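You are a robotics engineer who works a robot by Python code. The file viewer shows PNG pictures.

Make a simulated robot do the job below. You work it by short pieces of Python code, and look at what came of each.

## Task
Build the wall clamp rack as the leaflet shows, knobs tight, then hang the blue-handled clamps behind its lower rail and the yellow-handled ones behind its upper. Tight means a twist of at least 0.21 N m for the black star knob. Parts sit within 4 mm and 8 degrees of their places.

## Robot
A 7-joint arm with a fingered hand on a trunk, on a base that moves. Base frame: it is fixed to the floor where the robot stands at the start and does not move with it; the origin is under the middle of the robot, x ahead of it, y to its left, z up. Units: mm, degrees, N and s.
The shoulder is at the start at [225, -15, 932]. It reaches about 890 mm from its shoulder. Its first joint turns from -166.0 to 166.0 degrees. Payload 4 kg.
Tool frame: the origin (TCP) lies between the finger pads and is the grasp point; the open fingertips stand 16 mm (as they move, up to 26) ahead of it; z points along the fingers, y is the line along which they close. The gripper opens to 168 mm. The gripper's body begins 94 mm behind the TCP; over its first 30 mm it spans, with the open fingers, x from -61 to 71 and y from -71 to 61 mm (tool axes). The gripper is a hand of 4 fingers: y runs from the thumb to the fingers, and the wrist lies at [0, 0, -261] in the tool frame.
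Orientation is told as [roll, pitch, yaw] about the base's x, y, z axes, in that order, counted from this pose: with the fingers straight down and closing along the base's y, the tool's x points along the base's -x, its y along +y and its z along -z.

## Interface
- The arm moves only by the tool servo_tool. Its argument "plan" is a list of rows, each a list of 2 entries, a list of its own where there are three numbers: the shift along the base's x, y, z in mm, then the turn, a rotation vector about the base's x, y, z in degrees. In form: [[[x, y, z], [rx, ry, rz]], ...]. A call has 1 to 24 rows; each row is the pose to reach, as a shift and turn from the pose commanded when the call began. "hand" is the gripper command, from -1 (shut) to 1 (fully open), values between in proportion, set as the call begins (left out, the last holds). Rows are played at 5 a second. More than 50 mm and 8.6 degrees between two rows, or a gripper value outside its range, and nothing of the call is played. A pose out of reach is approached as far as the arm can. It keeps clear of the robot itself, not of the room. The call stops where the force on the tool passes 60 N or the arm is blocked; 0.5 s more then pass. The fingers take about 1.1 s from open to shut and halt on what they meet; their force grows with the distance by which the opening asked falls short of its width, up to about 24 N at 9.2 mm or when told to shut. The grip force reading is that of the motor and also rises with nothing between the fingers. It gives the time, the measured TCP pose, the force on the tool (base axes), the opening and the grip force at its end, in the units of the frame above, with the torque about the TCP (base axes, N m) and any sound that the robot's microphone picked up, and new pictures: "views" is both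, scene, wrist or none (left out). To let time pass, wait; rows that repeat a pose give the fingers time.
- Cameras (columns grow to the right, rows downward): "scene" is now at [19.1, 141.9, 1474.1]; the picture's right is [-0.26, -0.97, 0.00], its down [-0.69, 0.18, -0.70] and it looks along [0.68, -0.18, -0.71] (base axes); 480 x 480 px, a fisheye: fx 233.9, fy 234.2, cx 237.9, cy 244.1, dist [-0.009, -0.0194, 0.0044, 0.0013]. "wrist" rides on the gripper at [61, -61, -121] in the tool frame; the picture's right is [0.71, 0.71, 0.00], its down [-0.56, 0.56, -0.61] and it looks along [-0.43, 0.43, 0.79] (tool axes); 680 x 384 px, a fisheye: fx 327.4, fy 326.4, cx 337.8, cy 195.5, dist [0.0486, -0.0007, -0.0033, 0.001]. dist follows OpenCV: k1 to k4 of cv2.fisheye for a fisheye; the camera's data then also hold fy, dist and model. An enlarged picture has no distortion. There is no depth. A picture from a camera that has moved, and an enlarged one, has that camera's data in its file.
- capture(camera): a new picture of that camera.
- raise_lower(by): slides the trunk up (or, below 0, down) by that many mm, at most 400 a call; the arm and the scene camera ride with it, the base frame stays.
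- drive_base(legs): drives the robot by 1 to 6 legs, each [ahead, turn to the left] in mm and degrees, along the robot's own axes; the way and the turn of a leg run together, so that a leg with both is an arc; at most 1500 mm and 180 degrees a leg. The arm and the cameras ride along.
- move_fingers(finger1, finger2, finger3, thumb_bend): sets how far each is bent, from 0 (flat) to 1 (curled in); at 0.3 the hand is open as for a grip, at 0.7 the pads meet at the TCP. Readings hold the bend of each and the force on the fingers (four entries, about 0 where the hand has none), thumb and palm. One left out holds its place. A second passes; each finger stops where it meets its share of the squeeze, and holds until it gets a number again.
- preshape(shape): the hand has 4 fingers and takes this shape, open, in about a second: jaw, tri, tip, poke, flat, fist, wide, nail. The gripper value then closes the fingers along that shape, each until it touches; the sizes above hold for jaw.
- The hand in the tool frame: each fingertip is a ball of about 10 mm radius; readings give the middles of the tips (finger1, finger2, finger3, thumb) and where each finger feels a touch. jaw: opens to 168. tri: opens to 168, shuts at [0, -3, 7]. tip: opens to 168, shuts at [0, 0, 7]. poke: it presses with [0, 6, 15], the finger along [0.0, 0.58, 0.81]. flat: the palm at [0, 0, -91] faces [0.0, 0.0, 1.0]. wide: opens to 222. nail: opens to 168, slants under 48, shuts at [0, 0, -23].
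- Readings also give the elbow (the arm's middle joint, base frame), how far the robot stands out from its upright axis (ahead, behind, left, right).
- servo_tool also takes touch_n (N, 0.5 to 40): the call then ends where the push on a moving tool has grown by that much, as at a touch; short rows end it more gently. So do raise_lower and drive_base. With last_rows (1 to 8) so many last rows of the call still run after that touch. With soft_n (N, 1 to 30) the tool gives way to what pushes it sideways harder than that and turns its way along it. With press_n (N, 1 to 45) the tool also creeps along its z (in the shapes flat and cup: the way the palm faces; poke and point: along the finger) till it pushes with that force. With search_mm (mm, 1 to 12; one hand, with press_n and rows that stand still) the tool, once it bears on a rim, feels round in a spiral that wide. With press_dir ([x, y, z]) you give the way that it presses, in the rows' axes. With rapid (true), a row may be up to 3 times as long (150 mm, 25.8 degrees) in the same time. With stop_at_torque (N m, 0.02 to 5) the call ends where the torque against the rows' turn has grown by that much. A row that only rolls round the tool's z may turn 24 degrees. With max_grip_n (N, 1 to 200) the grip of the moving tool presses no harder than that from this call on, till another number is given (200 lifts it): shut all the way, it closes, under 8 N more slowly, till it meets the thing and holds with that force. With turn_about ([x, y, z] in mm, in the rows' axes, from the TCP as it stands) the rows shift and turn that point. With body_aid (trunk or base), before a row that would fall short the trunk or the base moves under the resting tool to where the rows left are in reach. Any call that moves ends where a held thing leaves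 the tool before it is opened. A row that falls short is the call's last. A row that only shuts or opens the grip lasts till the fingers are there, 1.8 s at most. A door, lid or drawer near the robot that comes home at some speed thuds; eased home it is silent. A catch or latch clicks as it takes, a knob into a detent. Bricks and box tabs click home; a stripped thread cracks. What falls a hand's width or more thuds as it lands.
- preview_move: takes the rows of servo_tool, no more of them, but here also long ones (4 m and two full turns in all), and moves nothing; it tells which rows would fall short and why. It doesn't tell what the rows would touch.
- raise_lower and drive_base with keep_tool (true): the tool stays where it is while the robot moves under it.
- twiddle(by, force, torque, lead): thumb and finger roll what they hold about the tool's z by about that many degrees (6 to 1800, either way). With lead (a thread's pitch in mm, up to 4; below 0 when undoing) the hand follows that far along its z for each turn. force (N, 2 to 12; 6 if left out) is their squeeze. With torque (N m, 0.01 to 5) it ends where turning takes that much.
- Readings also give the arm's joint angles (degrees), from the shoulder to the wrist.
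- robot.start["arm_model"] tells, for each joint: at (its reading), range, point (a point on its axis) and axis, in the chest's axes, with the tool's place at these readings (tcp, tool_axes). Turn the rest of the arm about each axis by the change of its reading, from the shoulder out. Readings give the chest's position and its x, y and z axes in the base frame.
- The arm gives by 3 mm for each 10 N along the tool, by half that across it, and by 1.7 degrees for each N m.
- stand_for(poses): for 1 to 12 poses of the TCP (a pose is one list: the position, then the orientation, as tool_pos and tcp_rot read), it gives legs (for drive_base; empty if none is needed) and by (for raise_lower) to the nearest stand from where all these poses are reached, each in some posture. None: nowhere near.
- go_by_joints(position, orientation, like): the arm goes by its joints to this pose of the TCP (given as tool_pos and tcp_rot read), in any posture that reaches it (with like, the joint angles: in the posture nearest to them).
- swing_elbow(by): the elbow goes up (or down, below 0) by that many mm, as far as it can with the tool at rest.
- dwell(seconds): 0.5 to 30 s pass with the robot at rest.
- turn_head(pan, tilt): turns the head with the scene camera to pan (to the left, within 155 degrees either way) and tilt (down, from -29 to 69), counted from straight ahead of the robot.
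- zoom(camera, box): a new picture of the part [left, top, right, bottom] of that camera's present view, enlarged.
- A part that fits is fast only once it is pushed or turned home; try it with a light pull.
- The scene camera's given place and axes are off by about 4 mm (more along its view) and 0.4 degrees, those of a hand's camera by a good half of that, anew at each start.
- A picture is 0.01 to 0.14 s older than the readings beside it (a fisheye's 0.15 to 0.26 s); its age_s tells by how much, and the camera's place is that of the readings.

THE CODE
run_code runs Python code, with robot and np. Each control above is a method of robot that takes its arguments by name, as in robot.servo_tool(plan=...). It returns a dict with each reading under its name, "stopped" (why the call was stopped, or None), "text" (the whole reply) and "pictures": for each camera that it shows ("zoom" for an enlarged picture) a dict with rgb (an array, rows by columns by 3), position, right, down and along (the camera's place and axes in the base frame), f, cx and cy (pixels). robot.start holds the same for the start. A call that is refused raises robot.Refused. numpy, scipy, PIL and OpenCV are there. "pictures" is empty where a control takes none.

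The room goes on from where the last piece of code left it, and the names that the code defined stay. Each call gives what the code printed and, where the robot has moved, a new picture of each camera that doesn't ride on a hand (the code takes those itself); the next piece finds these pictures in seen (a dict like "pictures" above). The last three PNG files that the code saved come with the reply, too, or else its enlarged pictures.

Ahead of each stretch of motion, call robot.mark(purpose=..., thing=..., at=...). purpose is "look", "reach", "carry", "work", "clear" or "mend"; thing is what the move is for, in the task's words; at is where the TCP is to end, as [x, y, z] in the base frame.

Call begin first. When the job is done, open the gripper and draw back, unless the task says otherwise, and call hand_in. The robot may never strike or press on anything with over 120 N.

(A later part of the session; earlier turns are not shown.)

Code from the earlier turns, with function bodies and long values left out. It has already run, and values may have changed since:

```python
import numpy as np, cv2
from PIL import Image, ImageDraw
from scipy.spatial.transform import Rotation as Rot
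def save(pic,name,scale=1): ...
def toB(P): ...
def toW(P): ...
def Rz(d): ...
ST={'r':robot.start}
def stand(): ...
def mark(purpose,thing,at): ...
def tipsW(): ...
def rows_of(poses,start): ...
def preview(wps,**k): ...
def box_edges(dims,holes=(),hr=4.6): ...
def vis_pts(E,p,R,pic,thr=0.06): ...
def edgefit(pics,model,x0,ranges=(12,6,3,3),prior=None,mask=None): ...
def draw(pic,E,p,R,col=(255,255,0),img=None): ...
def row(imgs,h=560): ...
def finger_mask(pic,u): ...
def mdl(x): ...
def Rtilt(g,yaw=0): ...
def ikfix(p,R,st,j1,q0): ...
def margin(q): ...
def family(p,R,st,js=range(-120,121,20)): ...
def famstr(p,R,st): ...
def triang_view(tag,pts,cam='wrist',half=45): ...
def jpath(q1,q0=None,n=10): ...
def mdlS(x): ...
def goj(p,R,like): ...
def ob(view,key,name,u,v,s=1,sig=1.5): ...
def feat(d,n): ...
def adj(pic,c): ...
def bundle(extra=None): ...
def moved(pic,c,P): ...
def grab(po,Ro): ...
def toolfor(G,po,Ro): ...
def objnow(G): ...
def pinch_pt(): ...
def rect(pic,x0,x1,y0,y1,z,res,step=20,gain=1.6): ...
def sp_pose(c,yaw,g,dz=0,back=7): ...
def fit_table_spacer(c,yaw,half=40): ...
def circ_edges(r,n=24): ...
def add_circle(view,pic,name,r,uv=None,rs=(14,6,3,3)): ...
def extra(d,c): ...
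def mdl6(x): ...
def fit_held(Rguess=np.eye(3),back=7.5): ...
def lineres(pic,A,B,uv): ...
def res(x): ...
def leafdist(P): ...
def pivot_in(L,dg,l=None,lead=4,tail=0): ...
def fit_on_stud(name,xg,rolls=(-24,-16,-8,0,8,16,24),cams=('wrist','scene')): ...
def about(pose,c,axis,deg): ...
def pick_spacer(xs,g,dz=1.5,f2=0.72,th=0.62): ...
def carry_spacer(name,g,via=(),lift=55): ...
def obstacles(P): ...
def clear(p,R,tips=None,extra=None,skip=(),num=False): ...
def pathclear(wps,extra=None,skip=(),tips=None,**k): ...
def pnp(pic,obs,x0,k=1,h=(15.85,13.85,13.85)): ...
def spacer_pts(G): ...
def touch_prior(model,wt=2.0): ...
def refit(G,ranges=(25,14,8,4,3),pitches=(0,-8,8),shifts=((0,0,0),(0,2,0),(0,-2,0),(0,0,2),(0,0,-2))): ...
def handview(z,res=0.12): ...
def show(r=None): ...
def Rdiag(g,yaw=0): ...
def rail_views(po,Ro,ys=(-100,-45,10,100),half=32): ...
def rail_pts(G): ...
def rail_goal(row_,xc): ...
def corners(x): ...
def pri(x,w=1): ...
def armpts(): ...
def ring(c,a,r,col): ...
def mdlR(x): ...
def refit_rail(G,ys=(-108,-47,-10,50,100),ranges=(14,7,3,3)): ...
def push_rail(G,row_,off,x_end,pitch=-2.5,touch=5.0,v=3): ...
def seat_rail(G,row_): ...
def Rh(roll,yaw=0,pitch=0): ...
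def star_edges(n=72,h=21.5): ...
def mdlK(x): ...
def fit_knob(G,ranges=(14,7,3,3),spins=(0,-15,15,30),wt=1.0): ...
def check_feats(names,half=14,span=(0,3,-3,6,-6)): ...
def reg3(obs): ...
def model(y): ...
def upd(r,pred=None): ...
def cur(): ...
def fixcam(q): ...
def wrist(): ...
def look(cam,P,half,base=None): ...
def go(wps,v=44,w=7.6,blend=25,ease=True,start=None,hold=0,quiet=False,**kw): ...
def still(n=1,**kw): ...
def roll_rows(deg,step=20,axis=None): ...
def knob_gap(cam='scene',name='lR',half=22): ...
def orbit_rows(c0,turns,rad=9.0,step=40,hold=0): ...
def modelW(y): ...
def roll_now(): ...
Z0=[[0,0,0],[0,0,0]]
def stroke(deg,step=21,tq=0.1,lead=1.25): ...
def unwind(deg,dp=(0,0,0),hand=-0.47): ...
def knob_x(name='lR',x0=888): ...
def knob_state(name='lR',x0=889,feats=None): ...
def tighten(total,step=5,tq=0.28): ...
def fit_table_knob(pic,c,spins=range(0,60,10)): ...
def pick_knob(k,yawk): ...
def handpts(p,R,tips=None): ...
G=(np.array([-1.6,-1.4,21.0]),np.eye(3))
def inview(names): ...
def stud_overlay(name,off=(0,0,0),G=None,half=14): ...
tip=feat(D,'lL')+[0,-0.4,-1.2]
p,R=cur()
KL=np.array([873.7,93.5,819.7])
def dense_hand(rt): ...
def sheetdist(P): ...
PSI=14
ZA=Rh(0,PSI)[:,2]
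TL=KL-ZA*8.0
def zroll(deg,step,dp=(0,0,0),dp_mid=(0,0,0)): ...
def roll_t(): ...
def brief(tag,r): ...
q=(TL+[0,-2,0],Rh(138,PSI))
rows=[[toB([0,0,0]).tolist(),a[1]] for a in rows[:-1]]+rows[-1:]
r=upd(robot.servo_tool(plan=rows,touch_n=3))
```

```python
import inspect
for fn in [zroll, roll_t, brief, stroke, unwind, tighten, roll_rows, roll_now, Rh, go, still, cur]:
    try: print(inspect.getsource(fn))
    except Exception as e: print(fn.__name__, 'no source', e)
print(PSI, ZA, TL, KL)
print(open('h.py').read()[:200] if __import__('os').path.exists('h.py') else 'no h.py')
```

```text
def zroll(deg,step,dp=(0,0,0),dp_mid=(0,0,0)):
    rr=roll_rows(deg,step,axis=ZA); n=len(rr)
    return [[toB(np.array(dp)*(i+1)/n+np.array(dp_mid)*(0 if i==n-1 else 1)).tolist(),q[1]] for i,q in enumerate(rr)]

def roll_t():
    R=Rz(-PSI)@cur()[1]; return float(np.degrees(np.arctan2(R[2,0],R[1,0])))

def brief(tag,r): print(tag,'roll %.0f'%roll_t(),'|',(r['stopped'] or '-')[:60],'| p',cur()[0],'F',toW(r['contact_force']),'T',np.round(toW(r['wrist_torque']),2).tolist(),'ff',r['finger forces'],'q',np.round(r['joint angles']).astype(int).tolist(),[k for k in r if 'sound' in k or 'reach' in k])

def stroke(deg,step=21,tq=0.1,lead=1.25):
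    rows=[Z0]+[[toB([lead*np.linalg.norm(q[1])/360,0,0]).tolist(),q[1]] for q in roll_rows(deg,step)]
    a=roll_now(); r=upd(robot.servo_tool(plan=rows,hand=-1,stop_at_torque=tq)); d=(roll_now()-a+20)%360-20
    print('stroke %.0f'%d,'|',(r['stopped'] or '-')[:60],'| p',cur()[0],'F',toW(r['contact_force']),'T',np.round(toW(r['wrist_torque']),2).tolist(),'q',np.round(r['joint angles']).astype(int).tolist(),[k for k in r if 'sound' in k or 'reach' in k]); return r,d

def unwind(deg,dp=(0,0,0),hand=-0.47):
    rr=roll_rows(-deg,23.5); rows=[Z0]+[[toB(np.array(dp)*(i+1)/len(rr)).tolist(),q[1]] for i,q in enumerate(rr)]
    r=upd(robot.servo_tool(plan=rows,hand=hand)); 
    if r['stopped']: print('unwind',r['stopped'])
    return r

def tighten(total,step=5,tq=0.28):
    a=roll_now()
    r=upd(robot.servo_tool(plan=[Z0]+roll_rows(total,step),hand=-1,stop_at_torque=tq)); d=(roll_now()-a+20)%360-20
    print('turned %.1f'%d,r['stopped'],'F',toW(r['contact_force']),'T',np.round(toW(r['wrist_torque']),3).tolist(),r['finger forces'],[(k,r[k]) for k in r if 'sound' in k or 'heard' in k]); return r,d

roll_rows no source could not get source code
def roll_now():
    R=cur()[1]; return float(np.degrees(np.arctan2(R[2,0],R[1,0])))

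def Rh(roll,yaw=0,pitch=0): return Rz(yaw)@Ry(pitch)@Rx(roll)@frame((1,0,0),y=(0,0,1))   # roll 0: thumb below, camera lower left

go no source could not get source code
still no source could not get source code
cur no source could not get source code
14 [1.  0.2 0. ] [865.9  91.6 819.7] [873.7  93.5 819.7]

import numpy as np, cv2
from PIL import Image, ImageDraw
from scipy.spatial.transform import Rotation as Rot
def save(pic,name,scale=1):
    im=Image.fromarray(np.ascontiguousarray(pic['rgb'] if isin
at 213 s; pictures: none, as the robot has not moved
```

```python
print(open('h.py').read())
p=robot.capture(camera='wrist'); save(p['pictures']['wrist'],'w.png',2)
p2=robot.capture(camera='scene'); save(p2['pictures']['scene'],'s.png',2)
print(p['text'])
```

```text
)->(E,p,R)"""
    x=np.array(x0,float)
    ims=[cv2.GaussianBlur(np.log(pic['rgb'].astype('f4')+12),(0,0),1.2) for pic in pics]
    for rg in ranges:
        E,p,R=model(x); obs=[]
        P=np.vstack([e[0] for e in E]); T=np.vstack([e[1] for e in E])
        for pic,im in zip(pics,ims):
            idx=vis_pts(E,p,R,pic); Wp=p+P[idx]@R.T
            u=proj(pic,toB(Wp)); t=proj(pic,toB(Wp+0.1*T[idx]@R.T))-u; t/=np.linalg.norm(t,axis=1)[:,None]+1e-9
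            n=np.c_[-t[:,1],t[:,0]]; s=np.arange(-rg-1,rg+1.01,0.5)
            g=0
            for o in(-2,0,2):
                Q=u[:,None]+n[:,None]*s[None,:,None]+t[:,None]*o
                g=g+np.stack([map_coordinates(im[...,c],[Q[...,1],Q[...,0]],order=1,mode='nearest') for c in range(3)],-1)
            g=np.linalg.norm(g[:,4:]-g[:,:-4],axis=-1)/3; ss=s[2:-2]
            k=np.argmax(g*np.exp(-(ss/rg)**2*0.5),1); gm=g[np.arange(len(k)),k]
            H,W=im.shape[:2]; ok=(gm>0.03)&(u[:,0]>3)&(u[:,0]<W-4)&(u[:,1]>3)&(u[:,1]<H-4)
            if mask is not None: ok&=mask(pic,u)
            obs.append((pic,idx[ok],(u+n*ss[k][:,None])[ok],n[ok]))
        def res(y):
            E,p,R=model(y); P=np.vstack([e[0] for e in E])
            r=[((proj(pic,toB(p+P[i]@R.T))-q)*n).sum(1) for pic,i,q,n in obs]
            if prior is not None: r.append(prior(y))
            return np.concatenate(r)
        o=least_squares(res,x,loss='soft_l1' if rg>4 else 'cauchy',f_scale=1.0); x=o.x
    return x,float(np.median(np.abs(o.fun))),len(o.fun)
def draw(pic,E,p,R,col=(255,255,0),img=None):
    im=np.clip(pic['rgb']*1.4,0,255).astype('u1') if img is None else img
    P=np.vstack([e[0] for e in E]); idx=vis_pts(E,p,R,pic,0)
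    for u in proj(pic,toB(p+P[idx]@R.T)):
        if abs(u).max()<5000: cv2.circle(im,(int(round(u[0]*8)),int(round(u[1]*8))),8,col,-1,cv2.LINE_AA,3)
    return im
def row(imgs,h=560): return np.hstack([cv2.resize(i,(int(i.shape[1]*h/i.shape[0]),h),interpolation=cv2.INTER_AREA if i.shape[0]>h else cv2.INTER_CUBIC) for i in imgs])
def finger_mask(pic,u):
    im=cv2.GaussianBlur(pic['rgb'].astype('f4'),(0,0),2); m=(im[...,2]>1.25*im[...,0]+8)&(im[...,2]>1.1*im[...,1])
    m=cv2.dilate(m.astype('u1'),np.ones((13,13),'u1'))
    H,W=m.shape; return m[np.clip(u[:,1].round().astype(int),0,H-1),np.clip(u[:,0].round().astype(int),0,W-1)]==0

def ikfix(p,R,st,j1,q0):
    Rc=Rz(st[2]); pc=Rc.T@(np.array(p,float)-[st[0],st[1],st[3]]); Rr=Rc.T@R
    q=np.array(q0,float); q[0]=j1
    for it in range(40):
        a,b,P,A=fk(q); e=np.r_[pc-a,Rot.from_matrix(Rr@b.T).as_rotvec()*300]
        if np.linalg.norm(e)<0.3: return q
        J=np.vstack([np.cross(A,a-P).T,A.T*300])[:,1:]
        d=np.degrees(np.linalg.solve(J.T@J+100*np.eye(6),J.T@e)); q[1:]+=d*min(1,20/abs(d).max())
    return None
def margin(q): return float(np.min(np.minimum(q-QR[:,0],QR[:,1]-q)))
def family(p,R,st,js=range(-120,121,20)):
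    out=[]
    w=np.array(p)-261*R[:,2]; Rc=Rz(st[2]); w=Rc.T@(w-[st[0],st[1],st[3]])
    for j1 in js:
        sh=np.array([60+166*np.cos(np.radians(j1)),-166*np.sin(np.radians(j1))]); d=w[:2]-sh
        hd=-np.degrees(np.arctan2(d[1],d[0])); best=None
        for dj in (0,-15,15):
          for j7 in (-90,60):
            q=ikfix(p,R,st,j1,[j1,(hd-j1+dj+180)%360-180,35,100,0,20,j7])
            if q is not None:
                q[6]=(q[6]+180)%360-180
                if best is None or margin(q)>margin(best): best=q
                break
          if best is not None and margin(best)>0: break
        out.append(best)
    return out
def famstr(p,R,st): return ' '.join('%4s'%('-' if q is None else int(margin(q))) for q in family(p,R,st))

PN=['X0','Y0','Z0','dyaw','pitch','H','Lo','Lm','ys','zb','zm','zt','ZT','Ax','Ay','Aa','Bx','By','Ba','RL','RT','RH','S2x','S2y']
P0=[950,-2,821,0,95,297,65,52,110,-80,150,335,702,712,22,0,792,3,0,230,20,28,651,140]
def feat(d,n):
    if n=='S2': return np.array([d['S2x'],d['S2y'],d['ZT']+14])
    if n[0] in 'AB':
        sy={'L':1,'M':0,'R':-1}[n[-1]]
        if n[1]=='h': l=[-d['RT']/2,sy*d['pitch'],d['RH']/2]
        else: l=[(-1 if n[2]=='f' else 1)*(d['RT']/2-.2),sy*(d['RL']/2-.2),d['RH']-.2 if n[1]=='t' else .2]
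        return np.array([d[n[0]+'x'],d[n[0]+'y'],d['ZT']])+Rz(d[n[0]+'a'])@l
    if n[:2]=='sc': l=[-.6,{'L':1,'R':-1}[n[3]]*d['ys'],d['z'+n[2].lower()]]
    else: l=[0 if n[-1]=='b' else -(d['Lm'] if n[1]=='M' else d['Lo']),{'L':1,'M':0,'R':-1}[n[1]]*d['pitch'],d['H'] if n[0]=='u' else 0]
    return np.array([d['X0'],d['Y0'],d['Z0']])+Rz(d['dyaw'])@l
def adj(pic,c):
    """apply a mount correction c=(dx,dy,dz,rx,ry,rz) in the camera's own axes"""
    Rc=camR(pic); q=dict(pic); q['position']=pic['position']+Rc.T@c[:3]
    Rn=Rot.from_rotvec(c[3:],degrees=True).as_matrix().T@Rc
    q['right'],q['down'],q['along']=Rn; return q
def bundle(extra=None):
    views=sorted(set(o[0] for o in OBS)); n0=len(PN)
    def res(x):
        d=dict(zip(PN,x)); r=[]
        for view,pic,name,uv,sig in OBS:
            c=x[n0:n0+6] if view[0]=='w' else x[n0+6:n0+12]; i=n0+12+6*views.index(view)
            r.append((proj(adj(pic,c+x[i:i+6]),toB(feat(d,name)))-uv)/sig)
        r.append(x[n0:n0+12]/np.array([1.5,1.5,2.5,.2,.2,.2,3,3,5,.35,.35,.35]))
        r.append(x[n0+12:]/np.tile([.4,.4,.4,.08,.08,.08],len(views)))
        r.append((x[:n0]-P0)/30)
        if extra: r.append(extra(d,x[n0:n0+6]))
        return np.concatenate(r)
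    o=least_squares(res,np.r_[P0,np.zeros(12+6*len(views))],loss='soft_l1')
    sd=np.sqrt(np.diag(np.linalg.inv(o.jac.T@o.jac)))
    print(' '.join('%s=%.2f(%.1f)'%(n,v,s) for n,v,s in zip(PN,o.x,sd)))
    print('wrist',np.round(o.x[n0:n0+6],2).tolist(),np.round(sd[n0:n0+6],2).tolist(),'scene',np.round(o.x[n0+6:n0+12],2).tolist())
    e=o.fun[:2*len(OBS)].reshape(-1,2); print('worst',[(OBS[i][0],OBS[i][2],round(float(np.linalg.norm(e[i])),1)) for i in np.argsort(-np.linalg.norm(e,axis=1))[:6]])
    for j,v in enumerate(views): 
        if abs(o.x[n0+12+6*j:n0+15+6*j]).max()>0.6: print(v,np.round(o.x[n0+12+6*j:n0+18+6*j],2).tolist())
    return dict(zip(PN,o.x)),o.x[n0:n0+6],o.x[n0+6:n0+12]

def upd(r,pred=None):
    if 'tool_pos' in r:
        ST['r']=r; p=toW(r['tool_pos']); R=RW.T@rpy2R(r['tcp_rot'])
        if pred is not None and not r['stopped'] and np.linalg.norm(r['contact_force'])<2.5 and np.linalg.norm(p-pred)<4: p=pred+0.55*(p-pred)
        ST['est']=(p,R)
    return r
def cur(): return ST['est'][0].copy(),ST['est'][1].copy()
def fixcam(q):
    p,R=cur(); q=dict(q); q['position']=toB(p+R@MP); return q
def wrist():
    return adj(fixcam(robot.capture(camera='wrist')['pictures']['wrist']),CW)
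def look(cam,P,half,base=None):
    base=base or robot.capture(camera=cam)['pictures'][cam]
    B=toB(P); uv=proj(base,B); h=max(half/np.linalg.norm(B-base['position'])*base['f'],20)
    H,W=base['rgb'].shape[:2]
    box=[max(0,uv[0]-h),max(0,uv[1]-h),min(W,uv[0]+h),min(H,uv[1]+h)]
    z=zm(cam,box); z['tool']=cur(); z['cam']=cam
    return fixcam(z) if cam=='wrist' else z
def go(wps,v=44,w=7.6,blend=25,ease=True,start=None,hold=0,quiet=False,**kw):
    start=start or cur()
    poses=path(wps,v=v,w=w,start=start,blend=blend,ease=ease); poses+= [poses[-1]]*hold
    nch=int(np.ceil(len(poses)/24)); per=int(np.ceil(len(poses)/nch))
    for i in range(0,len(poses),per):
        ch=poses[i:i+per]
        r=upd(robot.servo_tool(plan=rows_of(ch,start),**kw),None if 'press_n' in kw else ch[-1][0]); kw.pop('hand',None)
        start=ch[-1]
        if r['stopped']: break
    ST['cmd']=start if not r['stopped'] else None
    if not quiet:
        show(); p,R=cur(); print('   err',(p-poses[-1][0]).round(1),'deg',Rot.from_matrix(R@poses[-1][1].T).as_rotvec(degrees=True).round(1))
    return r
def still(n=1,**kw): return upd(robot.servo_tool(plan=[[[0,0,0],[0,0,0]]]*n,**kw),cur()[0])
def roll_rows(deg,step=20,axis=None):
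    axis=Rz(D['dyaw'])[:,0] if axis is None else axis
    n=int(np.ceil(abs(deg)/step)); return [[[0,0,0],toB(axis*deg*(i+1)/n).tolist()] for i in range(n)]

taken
at 213 s; pictures: w.png, s.png
```

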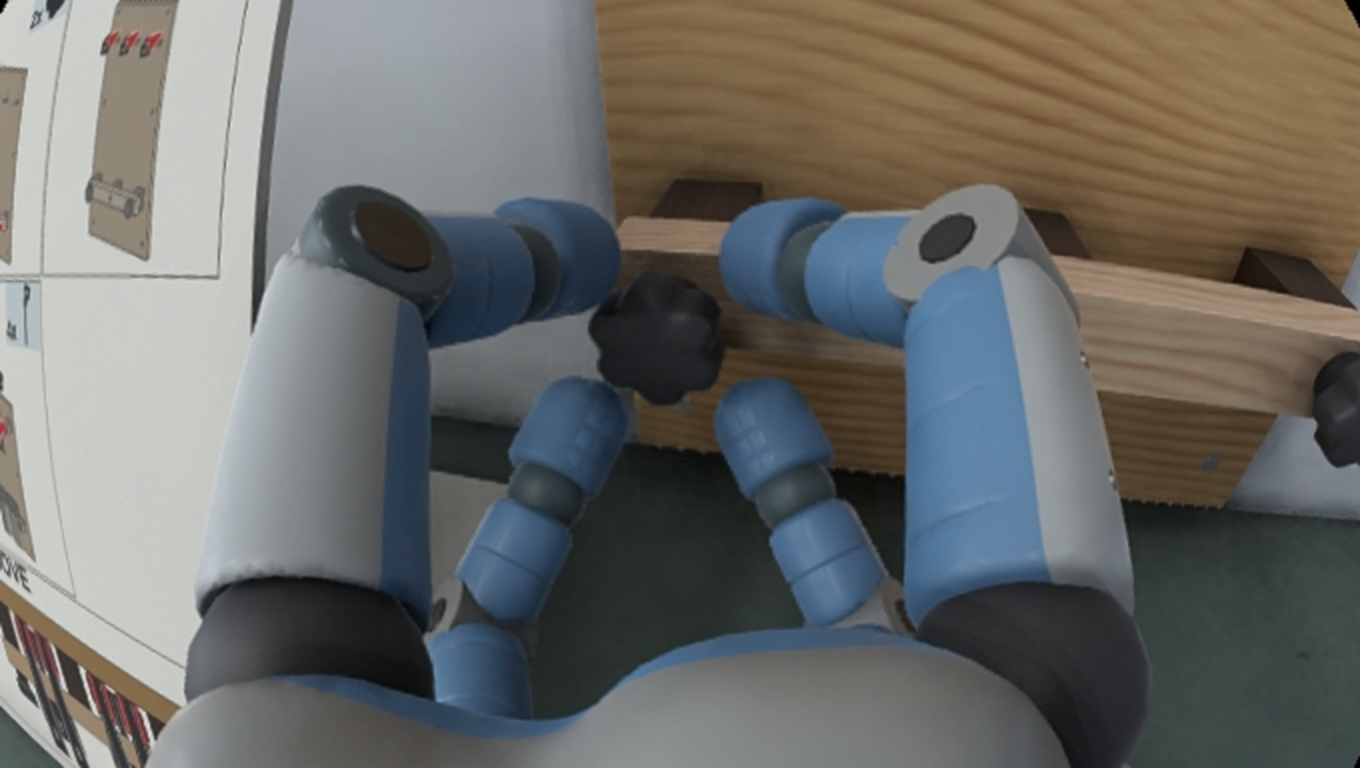

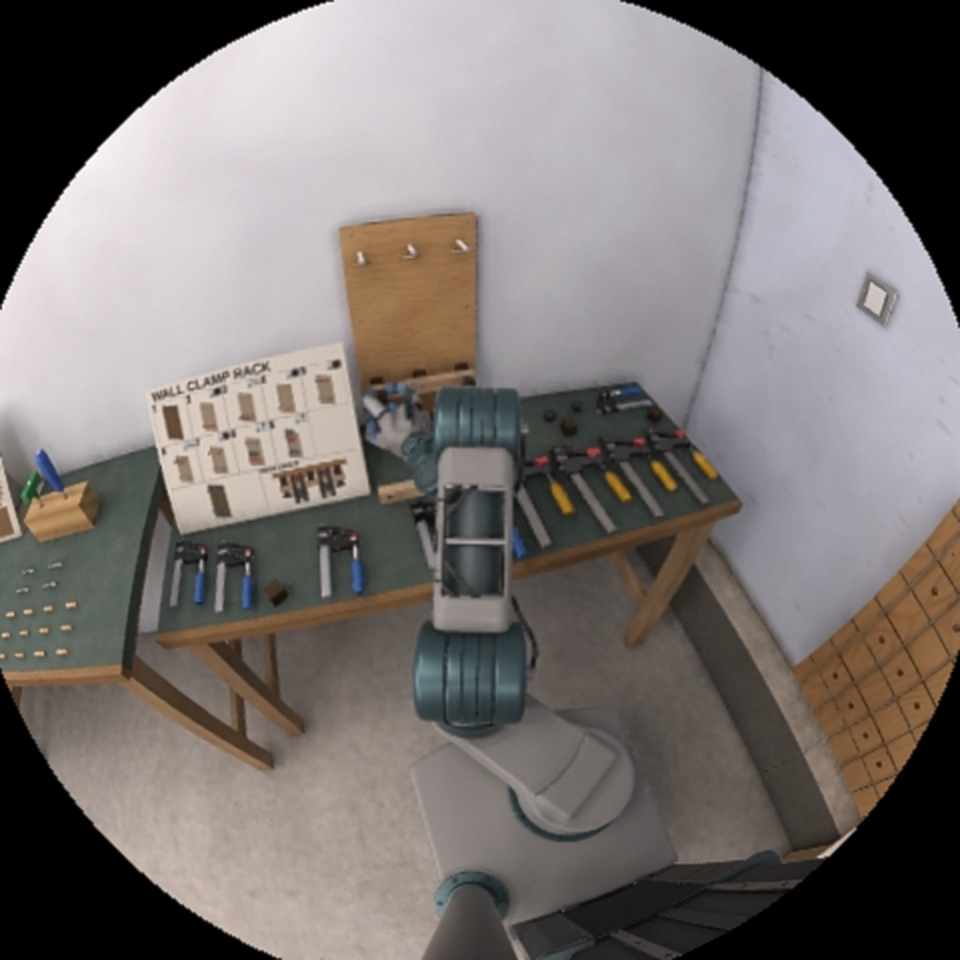

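```python
s=open('h.py').read()
print(cur(), roll_t(), ST['r']['fingertips'])
for rt,dy in [(28.5,-2),(28.5,-3),(23,0),(22,0)]:
    H=dense_hand(rt); out=[]
    for roll in range(0,230,15):
        R=Rh(roll,PSI); P=TL+[0,dy,0]+H[:,:3]@R.T
        out.append('%d:%.0f/%.0f'%(roll,(sheetdist(P)-H[:,3]).min(),(P[:,2]-H[:,3]-701).min()))
    print(rt,dy,' '.join(out))
print(ZA.tolist())
```

```text
(array([865.2,  89.5, 820. ]), array([[ 0.2,  0.2,  1. ],
       [-0.7, -0.7,  0.2],
       [ 0.7, -0.7, -0. ]])) 137.9984377756306 [[28.1, 0.1, 7.3], [-0.1, 28.7, 6.2], [-28.3, 0.2, 7.2], [0.3, -29.2, 7.8]]
28.5 -2 0:3/38 15:0/48 30:4/54 45:14/64 60:17/54 75:8/48 90:3/46 105:0/48 120:4/54 135:14/64 150:17/54 165:8/48 180:3/46 195:0/48 210:4/54 225:14/64
28.5 -3 0:4/38 15:1/48 30:5/54 45:15/64 60:18/54 75:9/48 90:4/46 105:1/48 120:5/54 135:15/64 150:18/54 165:9/48 180:4/46 195:1/48 210:5/54 225:15/64
23 0 0:4/38 15:3/52 30:6/58 45:15/67 60:17/58 75:9/52 90:4/50 105:3/52 120:6/58 135:15/67 150:17/58 165:9/52 180:4/50 195:3/52 210:6/58 225:15/67
22 0 0:5/38 15:4/53 30:7/59 45:15/68 60:18/59 75:10/53 90:5/51 105:4/53 120:7/59 135:15/68 150:18/59 165:10/53 180:5/51 195:4/53 210:7/59 225:15/68
[0.9702957262759965, 0.2419218955996677, 0.0]
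at 213 s; pictures: none, as the robot has not moved
```

```python
mark('work','black star knob (lower left)',TL)
def rows_shift(dp,n=1): return [[toB(np.array(dp)*(i+1)/n).tolist(),[0,0,0]] for i in range(n)]
def zrows(deg,step,dp0=(0,0,0),lead=0.0):
    rr=roll_rows(deg,step,axis=ZA)
    return [[toB(np.array(dp0)+ZA*lead*np.linalg.norm(q[1])/360).tolist(),q[1]] for q in rr]
r=upd(robot.servo_tool(plan=zrows(5-roll_t(),23))); brief('back',r)
save(wrist(),'w.png',2)
```

```text
back roll 5 | - | p [865.   88.9 820.1] F [ 0.7 -0.9  1.1] T [0.0, 0.0, -0.03] ff [0.1, 0.0, 0.1, 0.0, 0.0, 0.0] q [-50, 69, 54, 95, -53, -45, -39] []
at 215 s; pictures: scene, w.png
```

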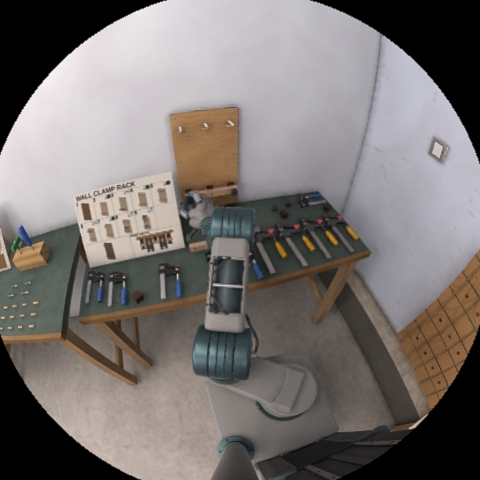

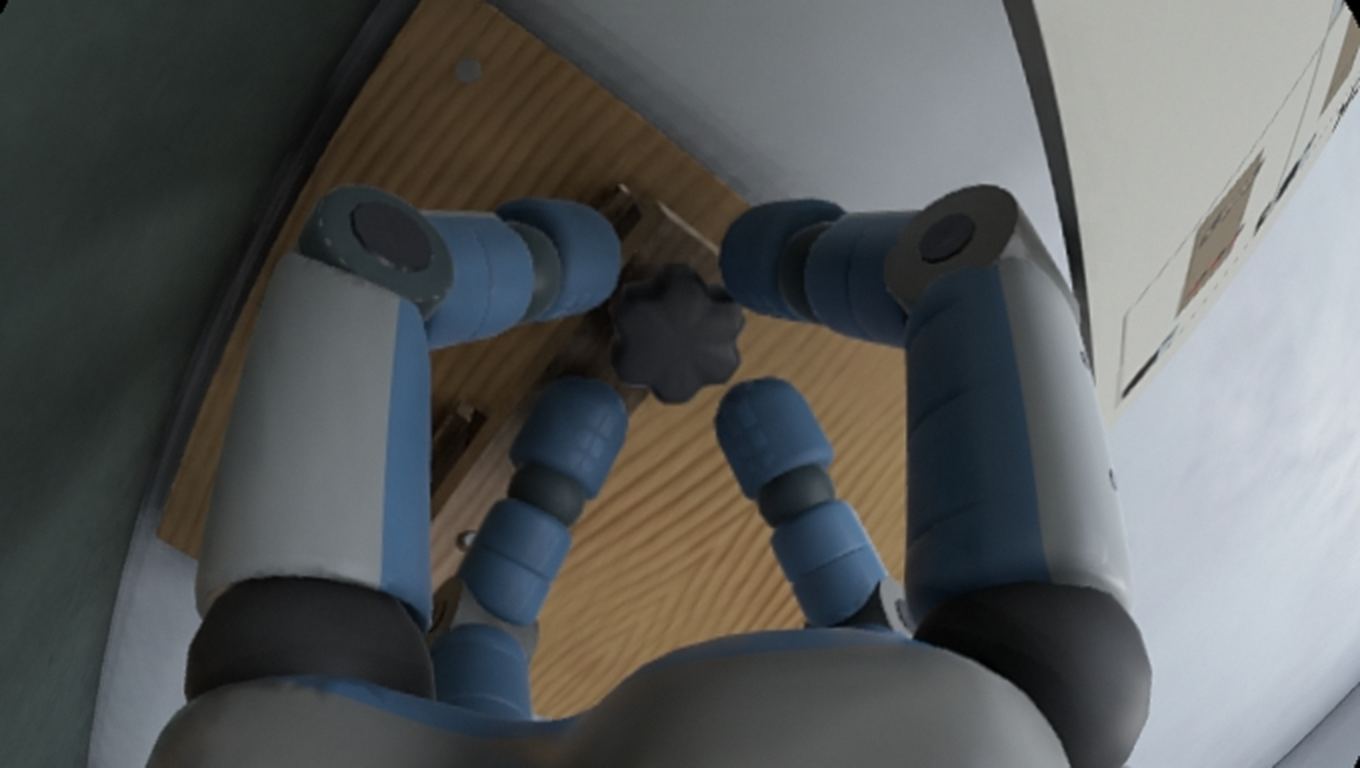

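```python
dp=TL-cur()[0]; print(dp)
r=upd(robot.servo_tool(plan=rows_shift(dp)+rows_shift(dp),hand=-1,max_grip_n=5)); brief('close',r); print(r['fingertips'],r['clock'])
w0=wrist()
r=upd(robot.servo_tool(plan=zrows(215,21,lead=1.25),stop_at_torque=0.09)); brief('stroke',r); print(r['fingertips'],r['clock'])
w1=wrist()
Image.fromarray(row([w0['rgb'][60:260,230:450],w1['rgb'][60:260,230:450]],600)).save('w.png')
```

```text
[ 0.9  2.6 -0.4]
close roll 5 | - | p [865.4  92.  819.2] F [-0.4 -0.1  0.6] T [-0.01, 0.01, 0.01] ff [0.6, 0.9, 2.0, 0.0, 1.3, 0.0] q [-50, 69, 54, 95, -53, -45, -38] []
[[24.9, -0.4, 6.3], [0.4, 23.5, 6.3], [-22.1, -0.1, 6.7], [0.8, -23.3, 6.8]] 216.0
stroke roll -140 | - | p [865.1  90.3 820.3] F [-3.4  0.4  0.7] T [-0.04, -0.05, -0.15] ff [4.7, 3.8, 4.2, 0.0, 7.0, 0.0] q [-30, 45, 50, 108, -57, -53, 169] []
[[20.9, 1.3, 6.4], [0.4, 23.5, 6.3], [-22.1, -0.1, 6.7], [-0.1, -19.7, 5.6]] 218.7
at 219 s; pictures: scene, w.png
```

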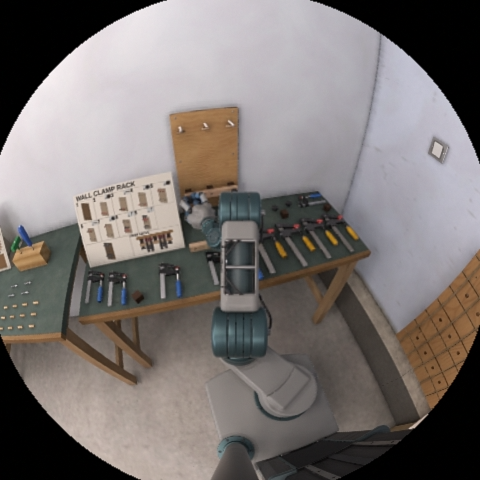

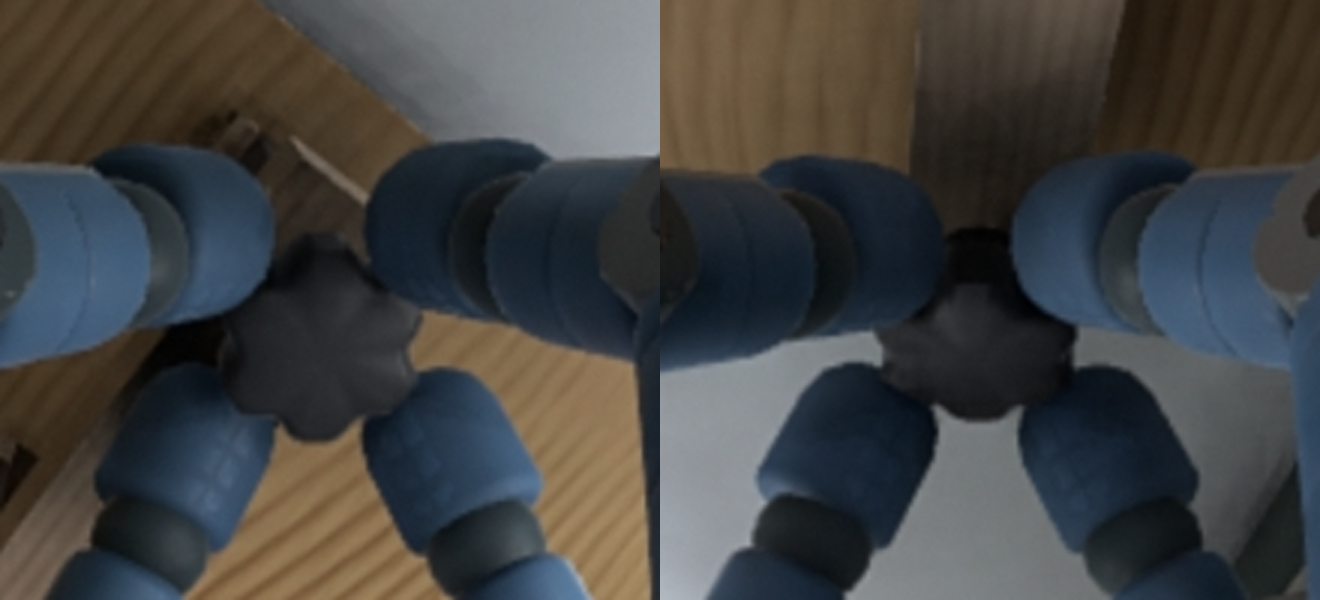

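```python
TOT=245.
def rollp(): return roll_t()%360 if roll_t()<-20 else roll_t()
def cycle(step=21,to=220,tq=0.09):
    global TOT
    T=TL+np.array([1.25*TOT/360,0,0])
    d0=T+[0,-2,0]-cur()[0]; 
    rows=rows_shift(d0)+zrows(5-rollp(),23.5,dp0=d0)
    r=upd(robot.servo_tool(plan=rows,hand=-0.53),T+[0,-2,0])
    if r['stopped']: brief('back',r); return r
    dp=T-cur()[0]
    r=upd(robot.servo_tool(plan=rows_shift(dp)*2,hand=-1,max_grip_n=5),T)
    a=rollp(); w0=wrist()
    r=upd(robot.servo_tool(plan=zrows(to-a,step,lead=1.25),stop_at_torque=tq)); TOT+=rollp()-a; brief('stroke tot %.0f'%TOT,r)
    w1=wrist(); IM.append(np.vstack([w0['rgb'][60:260,230:450],w1['rgb'][60:260,230:450]]))
    return r
IM=[]
for i in range(4):
    r=cycle()
    if r['stopped']: break
Image.fromarray(np.clip(row(IM,700)*1.6,0,255).astype('u1')).save('w.png')
```

```text
stroke tot 461 roll -139 | - | p [866.2  90.9 819.9] F [-4.9 -2.4  4. ] T [-0.03, -0.07, -0.13] ff [4.1, 3.7, 4.2, 0.0, 10.4, 0.0] q [-27, 42, 49, 109, -56, -54, 170] []
stroke tot 676 roll -140 | - | p [865.7  92.8 818.4] F [-3.6 -0.8  2.2] T [-0.02, -0.08, -0.14] ff [4.3, 3.2, 4.3, 0.0, 6.9, 0.0] q [-29, 44, 50, 108, -56, -53, 170] []
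stroke tot 883 roll -145 | stopped in row 11: the torque grew by the amount asked; the  | p [871.6  85.2 837.9] F [-0.9 -0.5 -8.9] T [-0.08, 0.0, -0.08] ff [4.9, 8.6, 0.0, 0.1, 0.0, 0.1] q [-28, 43, 46, 108, -54, -52, 168] []
at 238 s; pictures: scene, w.png
```

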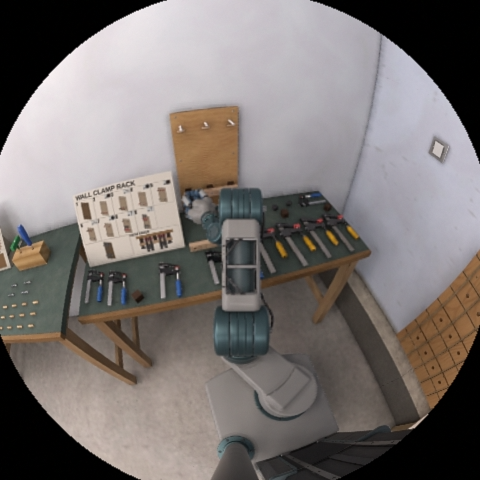

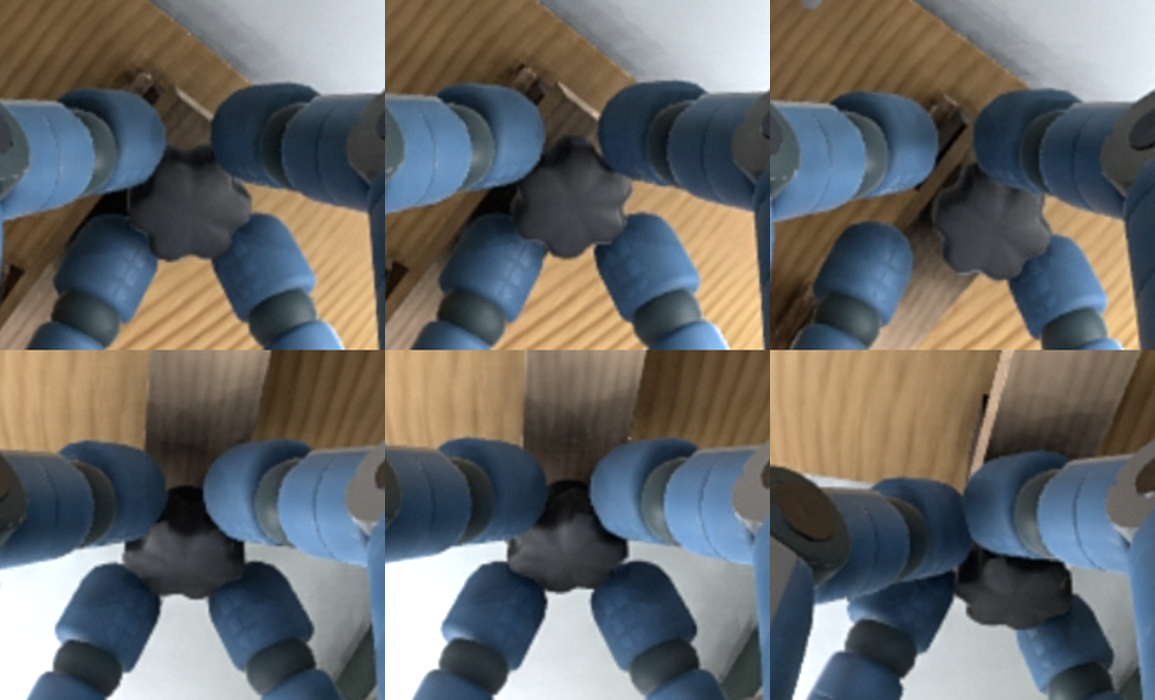

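```python
print(ST['r']['text']); show(); print(stand())
p,R=cur(); print(Rot.from_matrix(R@Rh(rollp(),PSI).T).as_rotvec(degrees=True))
w=wrist(); save(w,'w.png',2)
z=look('scene',KL,130); save(z,'s.png',1)
```

```text
clock: 237.9
tool_pos: [851.6, 204.2, 837.9]
tcp_rot: [-91.1, -34.8, 112.2]
contact_force: [-0.8, -0.6, -8.9]
wrist_torque: [-0.08, -0.01, -0.08]
grip_width: 13.2
gripper_force: 4.9
shape: jaw
bend: [0.67, 0.55, 0.68, 0.71]
finger forces: [4.9, 8.6, 0.0, 0.1, 0.0, 0.1]
fingertips: [[17.5, 0.3, 4.1], [0.3, 39.8, 8.2], [-13.6, 0.4, 5.1], [0.2, -7.0, 4.8]]
touch: [[10.7, 4.3, 5.8], [-0.1, 32.7, 7.4], -, -]
joint angles: [-28.0, 42.9, 46.2, 108.1, -53.6, -52.4, 168.4]
elbow: [455.4, 69.4, 1047.3]
joints allow a turn about the tool's z of: [0.0, -360.0]
trunk travel left (down, up): [-378.0, 212.0]
robot x, y, heading: [51.3, -5.9, 7.0]
stands out: [843.0, 259.0, 267.0, 267.0]
chest position: [51.5, -3.1, 892.5]
chest axes: [[0.9927, 0.1209, -0.0008], [-0.1209, 0.9927, -0.0001], [0.0008, 0.0002, 1.0]]
head pan, tilt: [-15.1, 45.3]
stops so far: 1, the hardest at 68 N
stopped in row 11: the torque grew by the amount asked; the commanded pose is now the measured one
t 237.9 stop: stopped in row 11: the torque grew by the amount asked; the commanded  | W [871.6  85.2 837.9] z [0.972 0.236 0.016] x [ 0.203 -0.796 -0.571] | F [-0.9 -0.5 -8.9] T [-0.08  0.   -0.08]
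   w 13.2 bend [0.67, 0.55, 0.68, 0.71] ff [4.9, 8.6, 0.0, 0.1, 0.0, 0.1] q [-28, 43, 46, 108, -54, -52, 168]
   tips [[17.5, 0.3, 4.1], [0.3, 39.8, 8.2], [-13.6, 0.4, 5.1], [0.2, -7.0, 4.8]] touch [[10.7, 4.3, 5.8], [-0.1, 32.7, 7.4], None, None]
(np.float64(50.58515926405776), np.float64(-10.14897345695181), -0.9000000000000004, np.float64(892.5))
[ 0.2 -0.9 -0.3]
at 241 s; pictures: w.png, s.png
```

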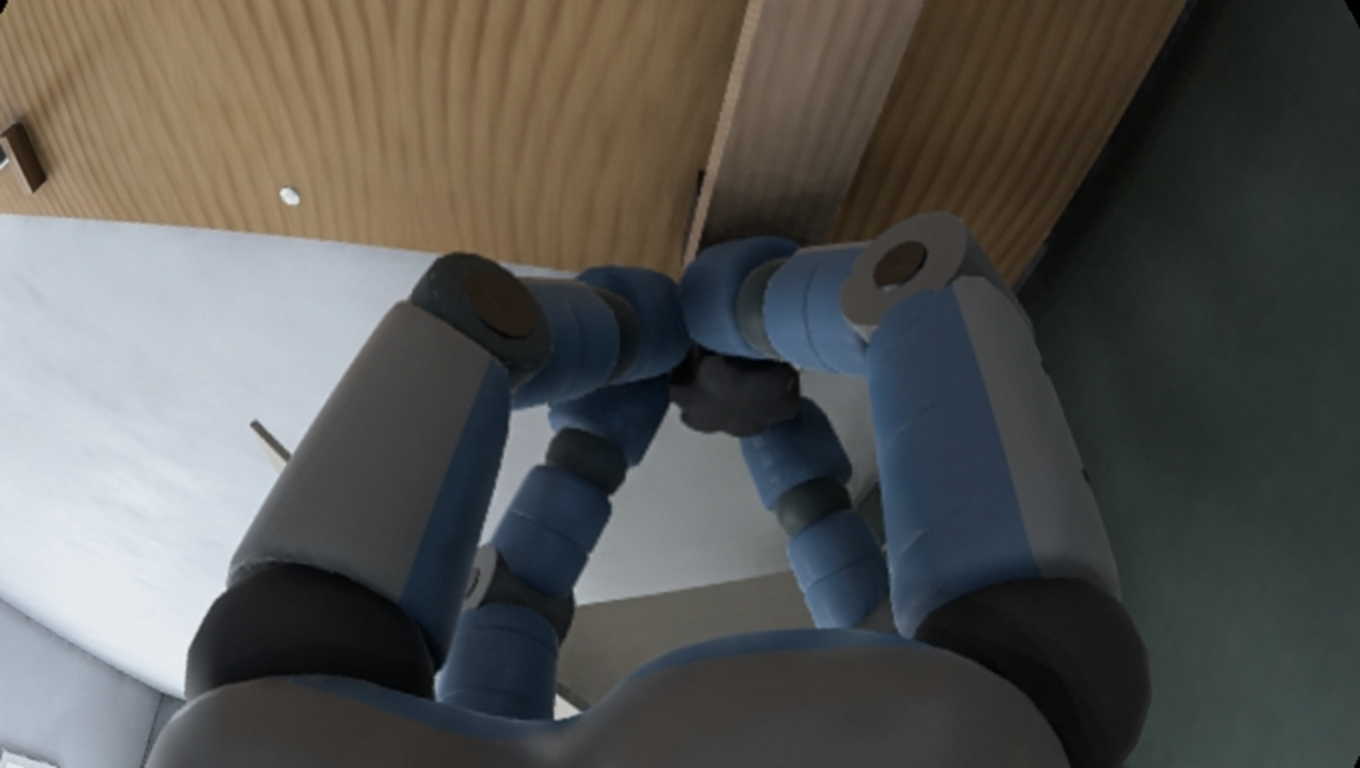

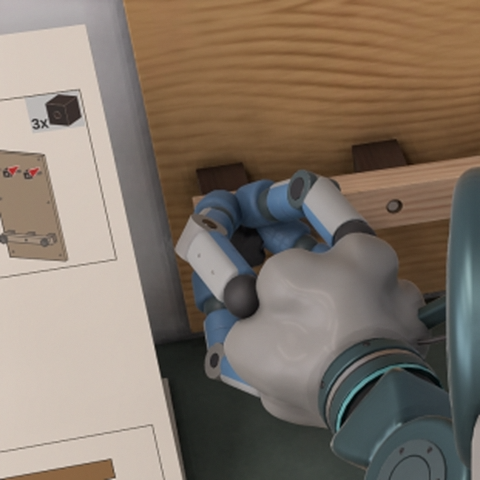

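```python
TOT=780.
T=TL+np.array([1.25*TOT/360,0,0])
mark('mend','black star knob (lower left)',T)
r=go([(T+[0,-1.5,0],Rh(215,PSI))],v=7,hold=1,ease=False,hand=-0.53)
rows=zrows(5-rollp(),23.5)
pv=robot.preview_move(plan=rows); print(pv['text'])
save(wrist(),'w.png',2)
```

```text
t 242.0 stop: - | W [868.8  90.6 819.4] z [ 0.971  0.239 -0.   ] x [ 0.193 -0.788 -0.585] | F [-1.   0.3  0.3] T [-0.01 -0.03 -0.01]
   w 40.0 bend [0.61, 0.61, 0.6, 0.61] ff [0.1, 0.0, 0.1, 0.0, 0.0, 0.1] q [-28, 43, 49, 108, -55, -53, 166]
   tips [[28.8, -0.6, 7.0], [-0.1, 29.3, 6.5], [-30.4, -0.4, 6.9], [-0.9, -28.9, 7.0]] touch None
   err [ 0.1  0.5 -0.3] deg [ 0.8  0.2 -0.2]
every row is in reach
fingertips at the last pose, as now bent (base frame): [[843.0, 238.0, 822.0], [854.0, 208.0, 849.0], [865.0, 183.0, 817.0], [853.0, 213.0, 791.0]]
at 242 s; pictures: scene, w.png
```

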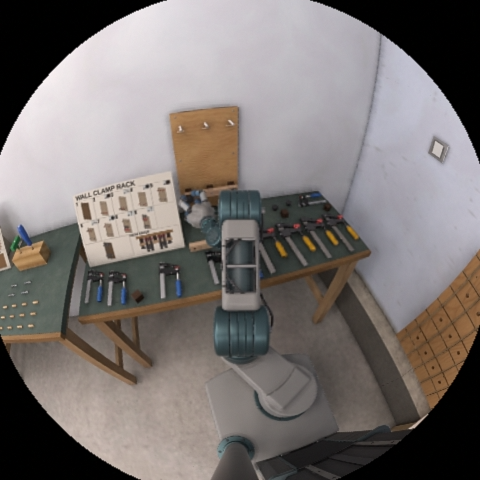

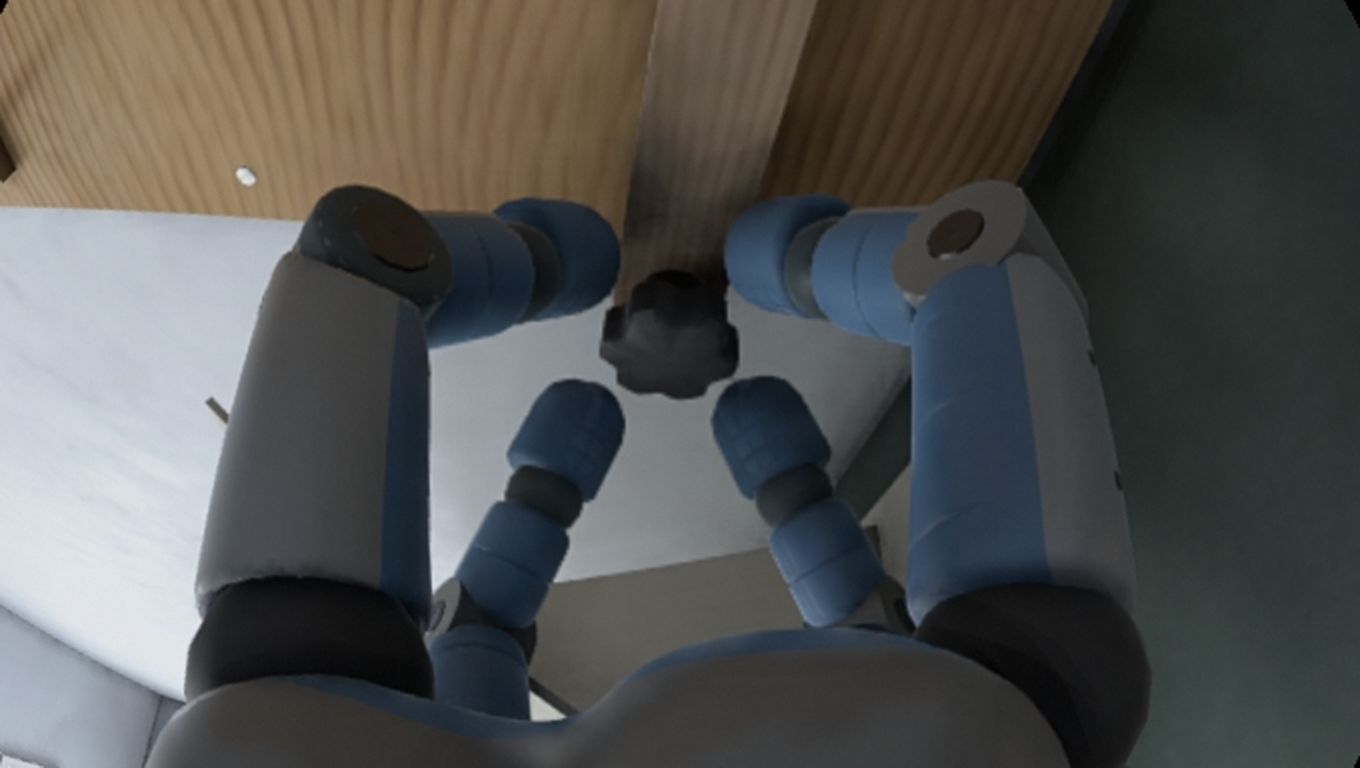

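```python
mark('work','black star knob (lower left)',T)
def cycle(step=21,to=216,tq=0.09,frm=8):
    global TOT
    T=np.array([867.6,TL[1],TL[2]])
    d0=T+[-0.5,-1.8,0]-cur()[0]
    if np.linalg.norm(d0)>5: print('off',d0); return {'stopped':'off'}
    rows=rows_shift(d0)+zrows(frm-rollp(),22,dp0=d0)
    r=upd(robot.servo_tool(plan=rows,hand=-0.53),T+[-0.5,-1.8,0]); brief('  back',r)
    if r['stopped']: return r
    dp=T-cur()[0]
    if np.linalg.norm(dp)>5: print('off',dp,r['text']); return {'stopped':'off'}
    r=upd(robot.servo_tool(plan=rows_shift(dp)*2,hand=-1,max_grip_n=5),T)
    a=rollp(); w0=wrist()
    r=upd(robot.servo_tool(plan=zrows(to-a,step,lead=0),stop_at_torque=tq)); TOT+=rollp()-a; brief('stroke tot %.0f'%TOT,r)
    w1=wrist(); IM.append(np.vstack([w0['rgb'][60:260,230:450],w1['rgb'][60:260,230:450]]))
    return r
IM=[]
for i in range(2):
    r=cycle()
    if r['stopped']: break
if IM: Image.fromarray(np.clip(row(IM,700)*1.6,0,255).astype('u1')).save('w.png')
```

```text
back roll 8 | - | p [866.7  89.9 819.3] F [ 0.2 -0.3  0.2] T [-0.01, -0.01, 0.03] ff [0.1, 0.0, 0.1, 0.0, 0.1, 0.1] q [-44, 63, 53, 99, -55, -47, -38] []
stroke tot 988 roll -144 | - | p [866.   92.3 819.3] F [-1.6  2.6 -0.5] T [-0.05, -0.06, -0.13] ff [4.0, 4.1, 5.4, 0.0, 6.5, 0.0] q [-28, 42, 48, 109, -55, -53, 167] []
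  back roll 7 | - | p [867.4  88.6 819.9] F [-0.7 -0.   0.3] T [0.0, 0.01, -0.02] ff [0.1, 0.0, 1.2, 0.0, 0.0, 0.1] q [-42, 60, 52, 99, -56, -47, -39] []
stroke tot 1197 roll -143 | - | p [867.8  90.8 820.6] F [-1.6  2.6 -0.4] T [-0.02, -0.06, -0.1] ff [4.1, 4.4, 4.9, 0.0, 6.3, 0.0] q [-27, 41, 48, 109, -54, -53, 168] []
at 255 s; pictures: scene, w.png
```

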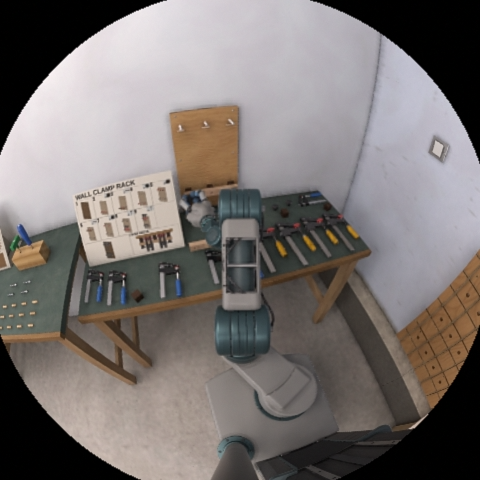

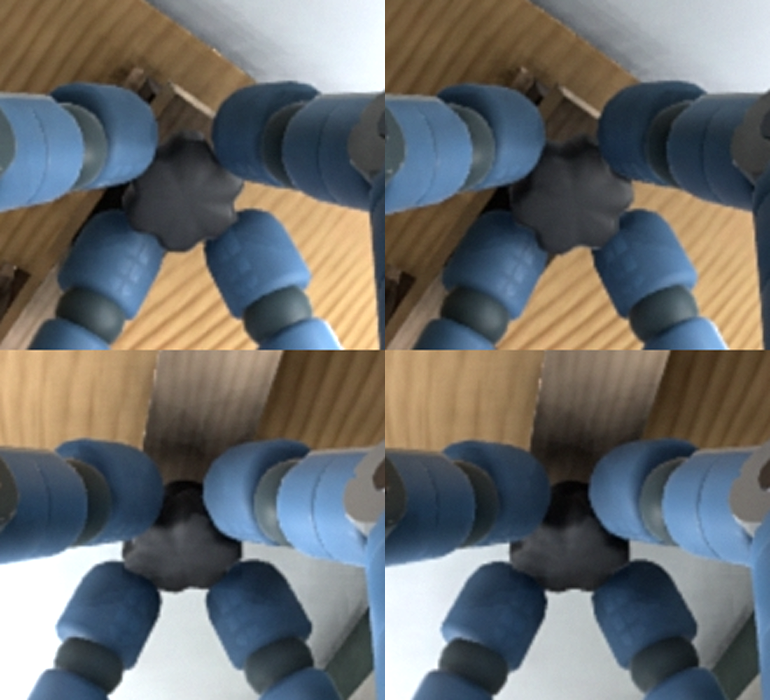

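```python
IM=[]
for st in (21,14):
    r=cycle(step=st)
    if r['stopped']: break
if IM: Image.fromarray(np.clip(row(IM,700)*1.6,0,255).astype('u1')).save('w.png')
```

```text
back roll 8 | - | p [867.7  89.2 819. ] F [0.4 0.1 0.2] T [0.0, 0.0, 0.01] ff [0.0, 0.1, 0.1, 0.0, 0.0, 0.0] q [-42, 61, 52, 99, -55, -47, -38] []
stroke tot 1345 roll 156 | stopped in row 9: the torque grew by the amount asked; the c | p [868.1  91.6 819.9] F [-1.2  0.5  0.8] T [0.12, 0.03, -0.03] ff [4.2, 2.8, 4.7, 0.0, 3.3, 0.1] q [-29, 43, 48, 108, -54, -53, 108] []
at 261 s; pictures: scene, w.png
```

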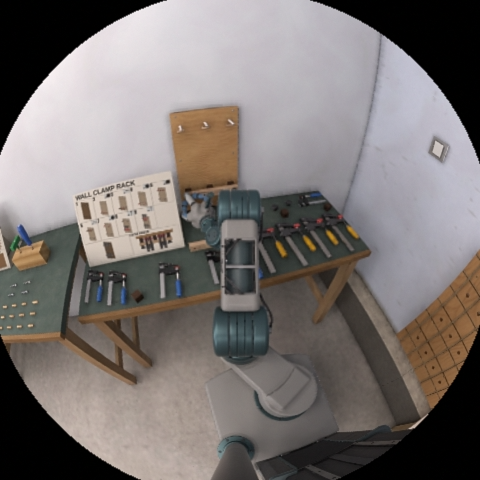

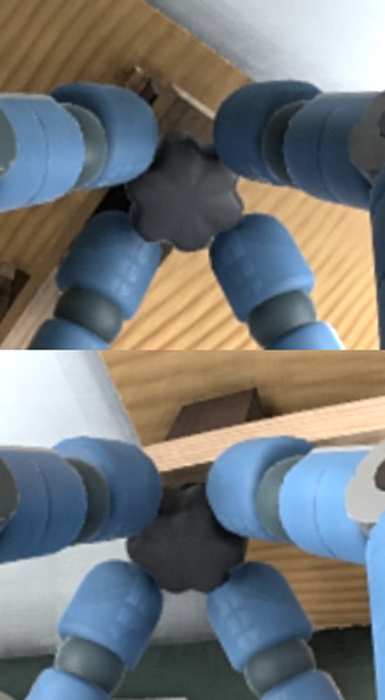

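```python
r=upd(robot.servo_tool(plan=[Z0]*3,hand=-1,max_grip_n=200)); brief('grip',r)
t0=toW(r['wrist_torque'])[0]
w0=wrist()
off=np.array([0,KL[1],KL[2]])-cur()[0]; off[0]=8
a=rollp()
r=upd(robot.servo_tool(plan=roll_rows(32,4),stop_at_torque=float(0.27+t0),turn_about=toB(off).tolist())); brief('tight',r); print(t0,toW(r['wrist_torque']).tolist(), r['text'][-300:])
w1=wrist()
Image.fromarray(np.clip(row([w0['rgb'][60:260,230:450],w1['rgb'][60:260,230:450]],600)*1.5,0,255).astype('u1')).save('w.png')
```

```text
grip roll 156 | - | p [868.3  91.5 819.8] F [1.  0.8 1.2] T [0.09, 0.07, -0.07] ff [22.6, 19.9, 22.2, 0.0, 20.7, 0.1] q [-29, 43, 48, 108, -54, -53, 108] []
tight roll 162 | stopped in row 4: the torque grew by the amount asked; the c | p [868.3  91.5 819.5] F [0.2 0.8 1. ] T [-0.02, 0.02, 0.0] ff [22.9, 20.8, 22.4, 0.0, 21.3, 0.0] q [-28, 43, 50, 108, -57, -55, 111] []
0.09023632074203645 [-0.017061298344023246, 0.02255908018550911, 0.0] , 259.0, 267.0, 267.0]
chest position: [50.8, -2.8, 892.0]
chest axes: [[0.9928, 0.1201, 0.0], [-0.1201, 0.9928, 0.0], [0.0, 0.0, 1.0]]
head pan, tilt: [-15.1, 45.3]
stops so far: 1, the hardest at 68 N
stopped in row 4: the torque grew by the amount asked; the commanded pose is now the measured one
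at 263 s; pictures: scene, w.png
```

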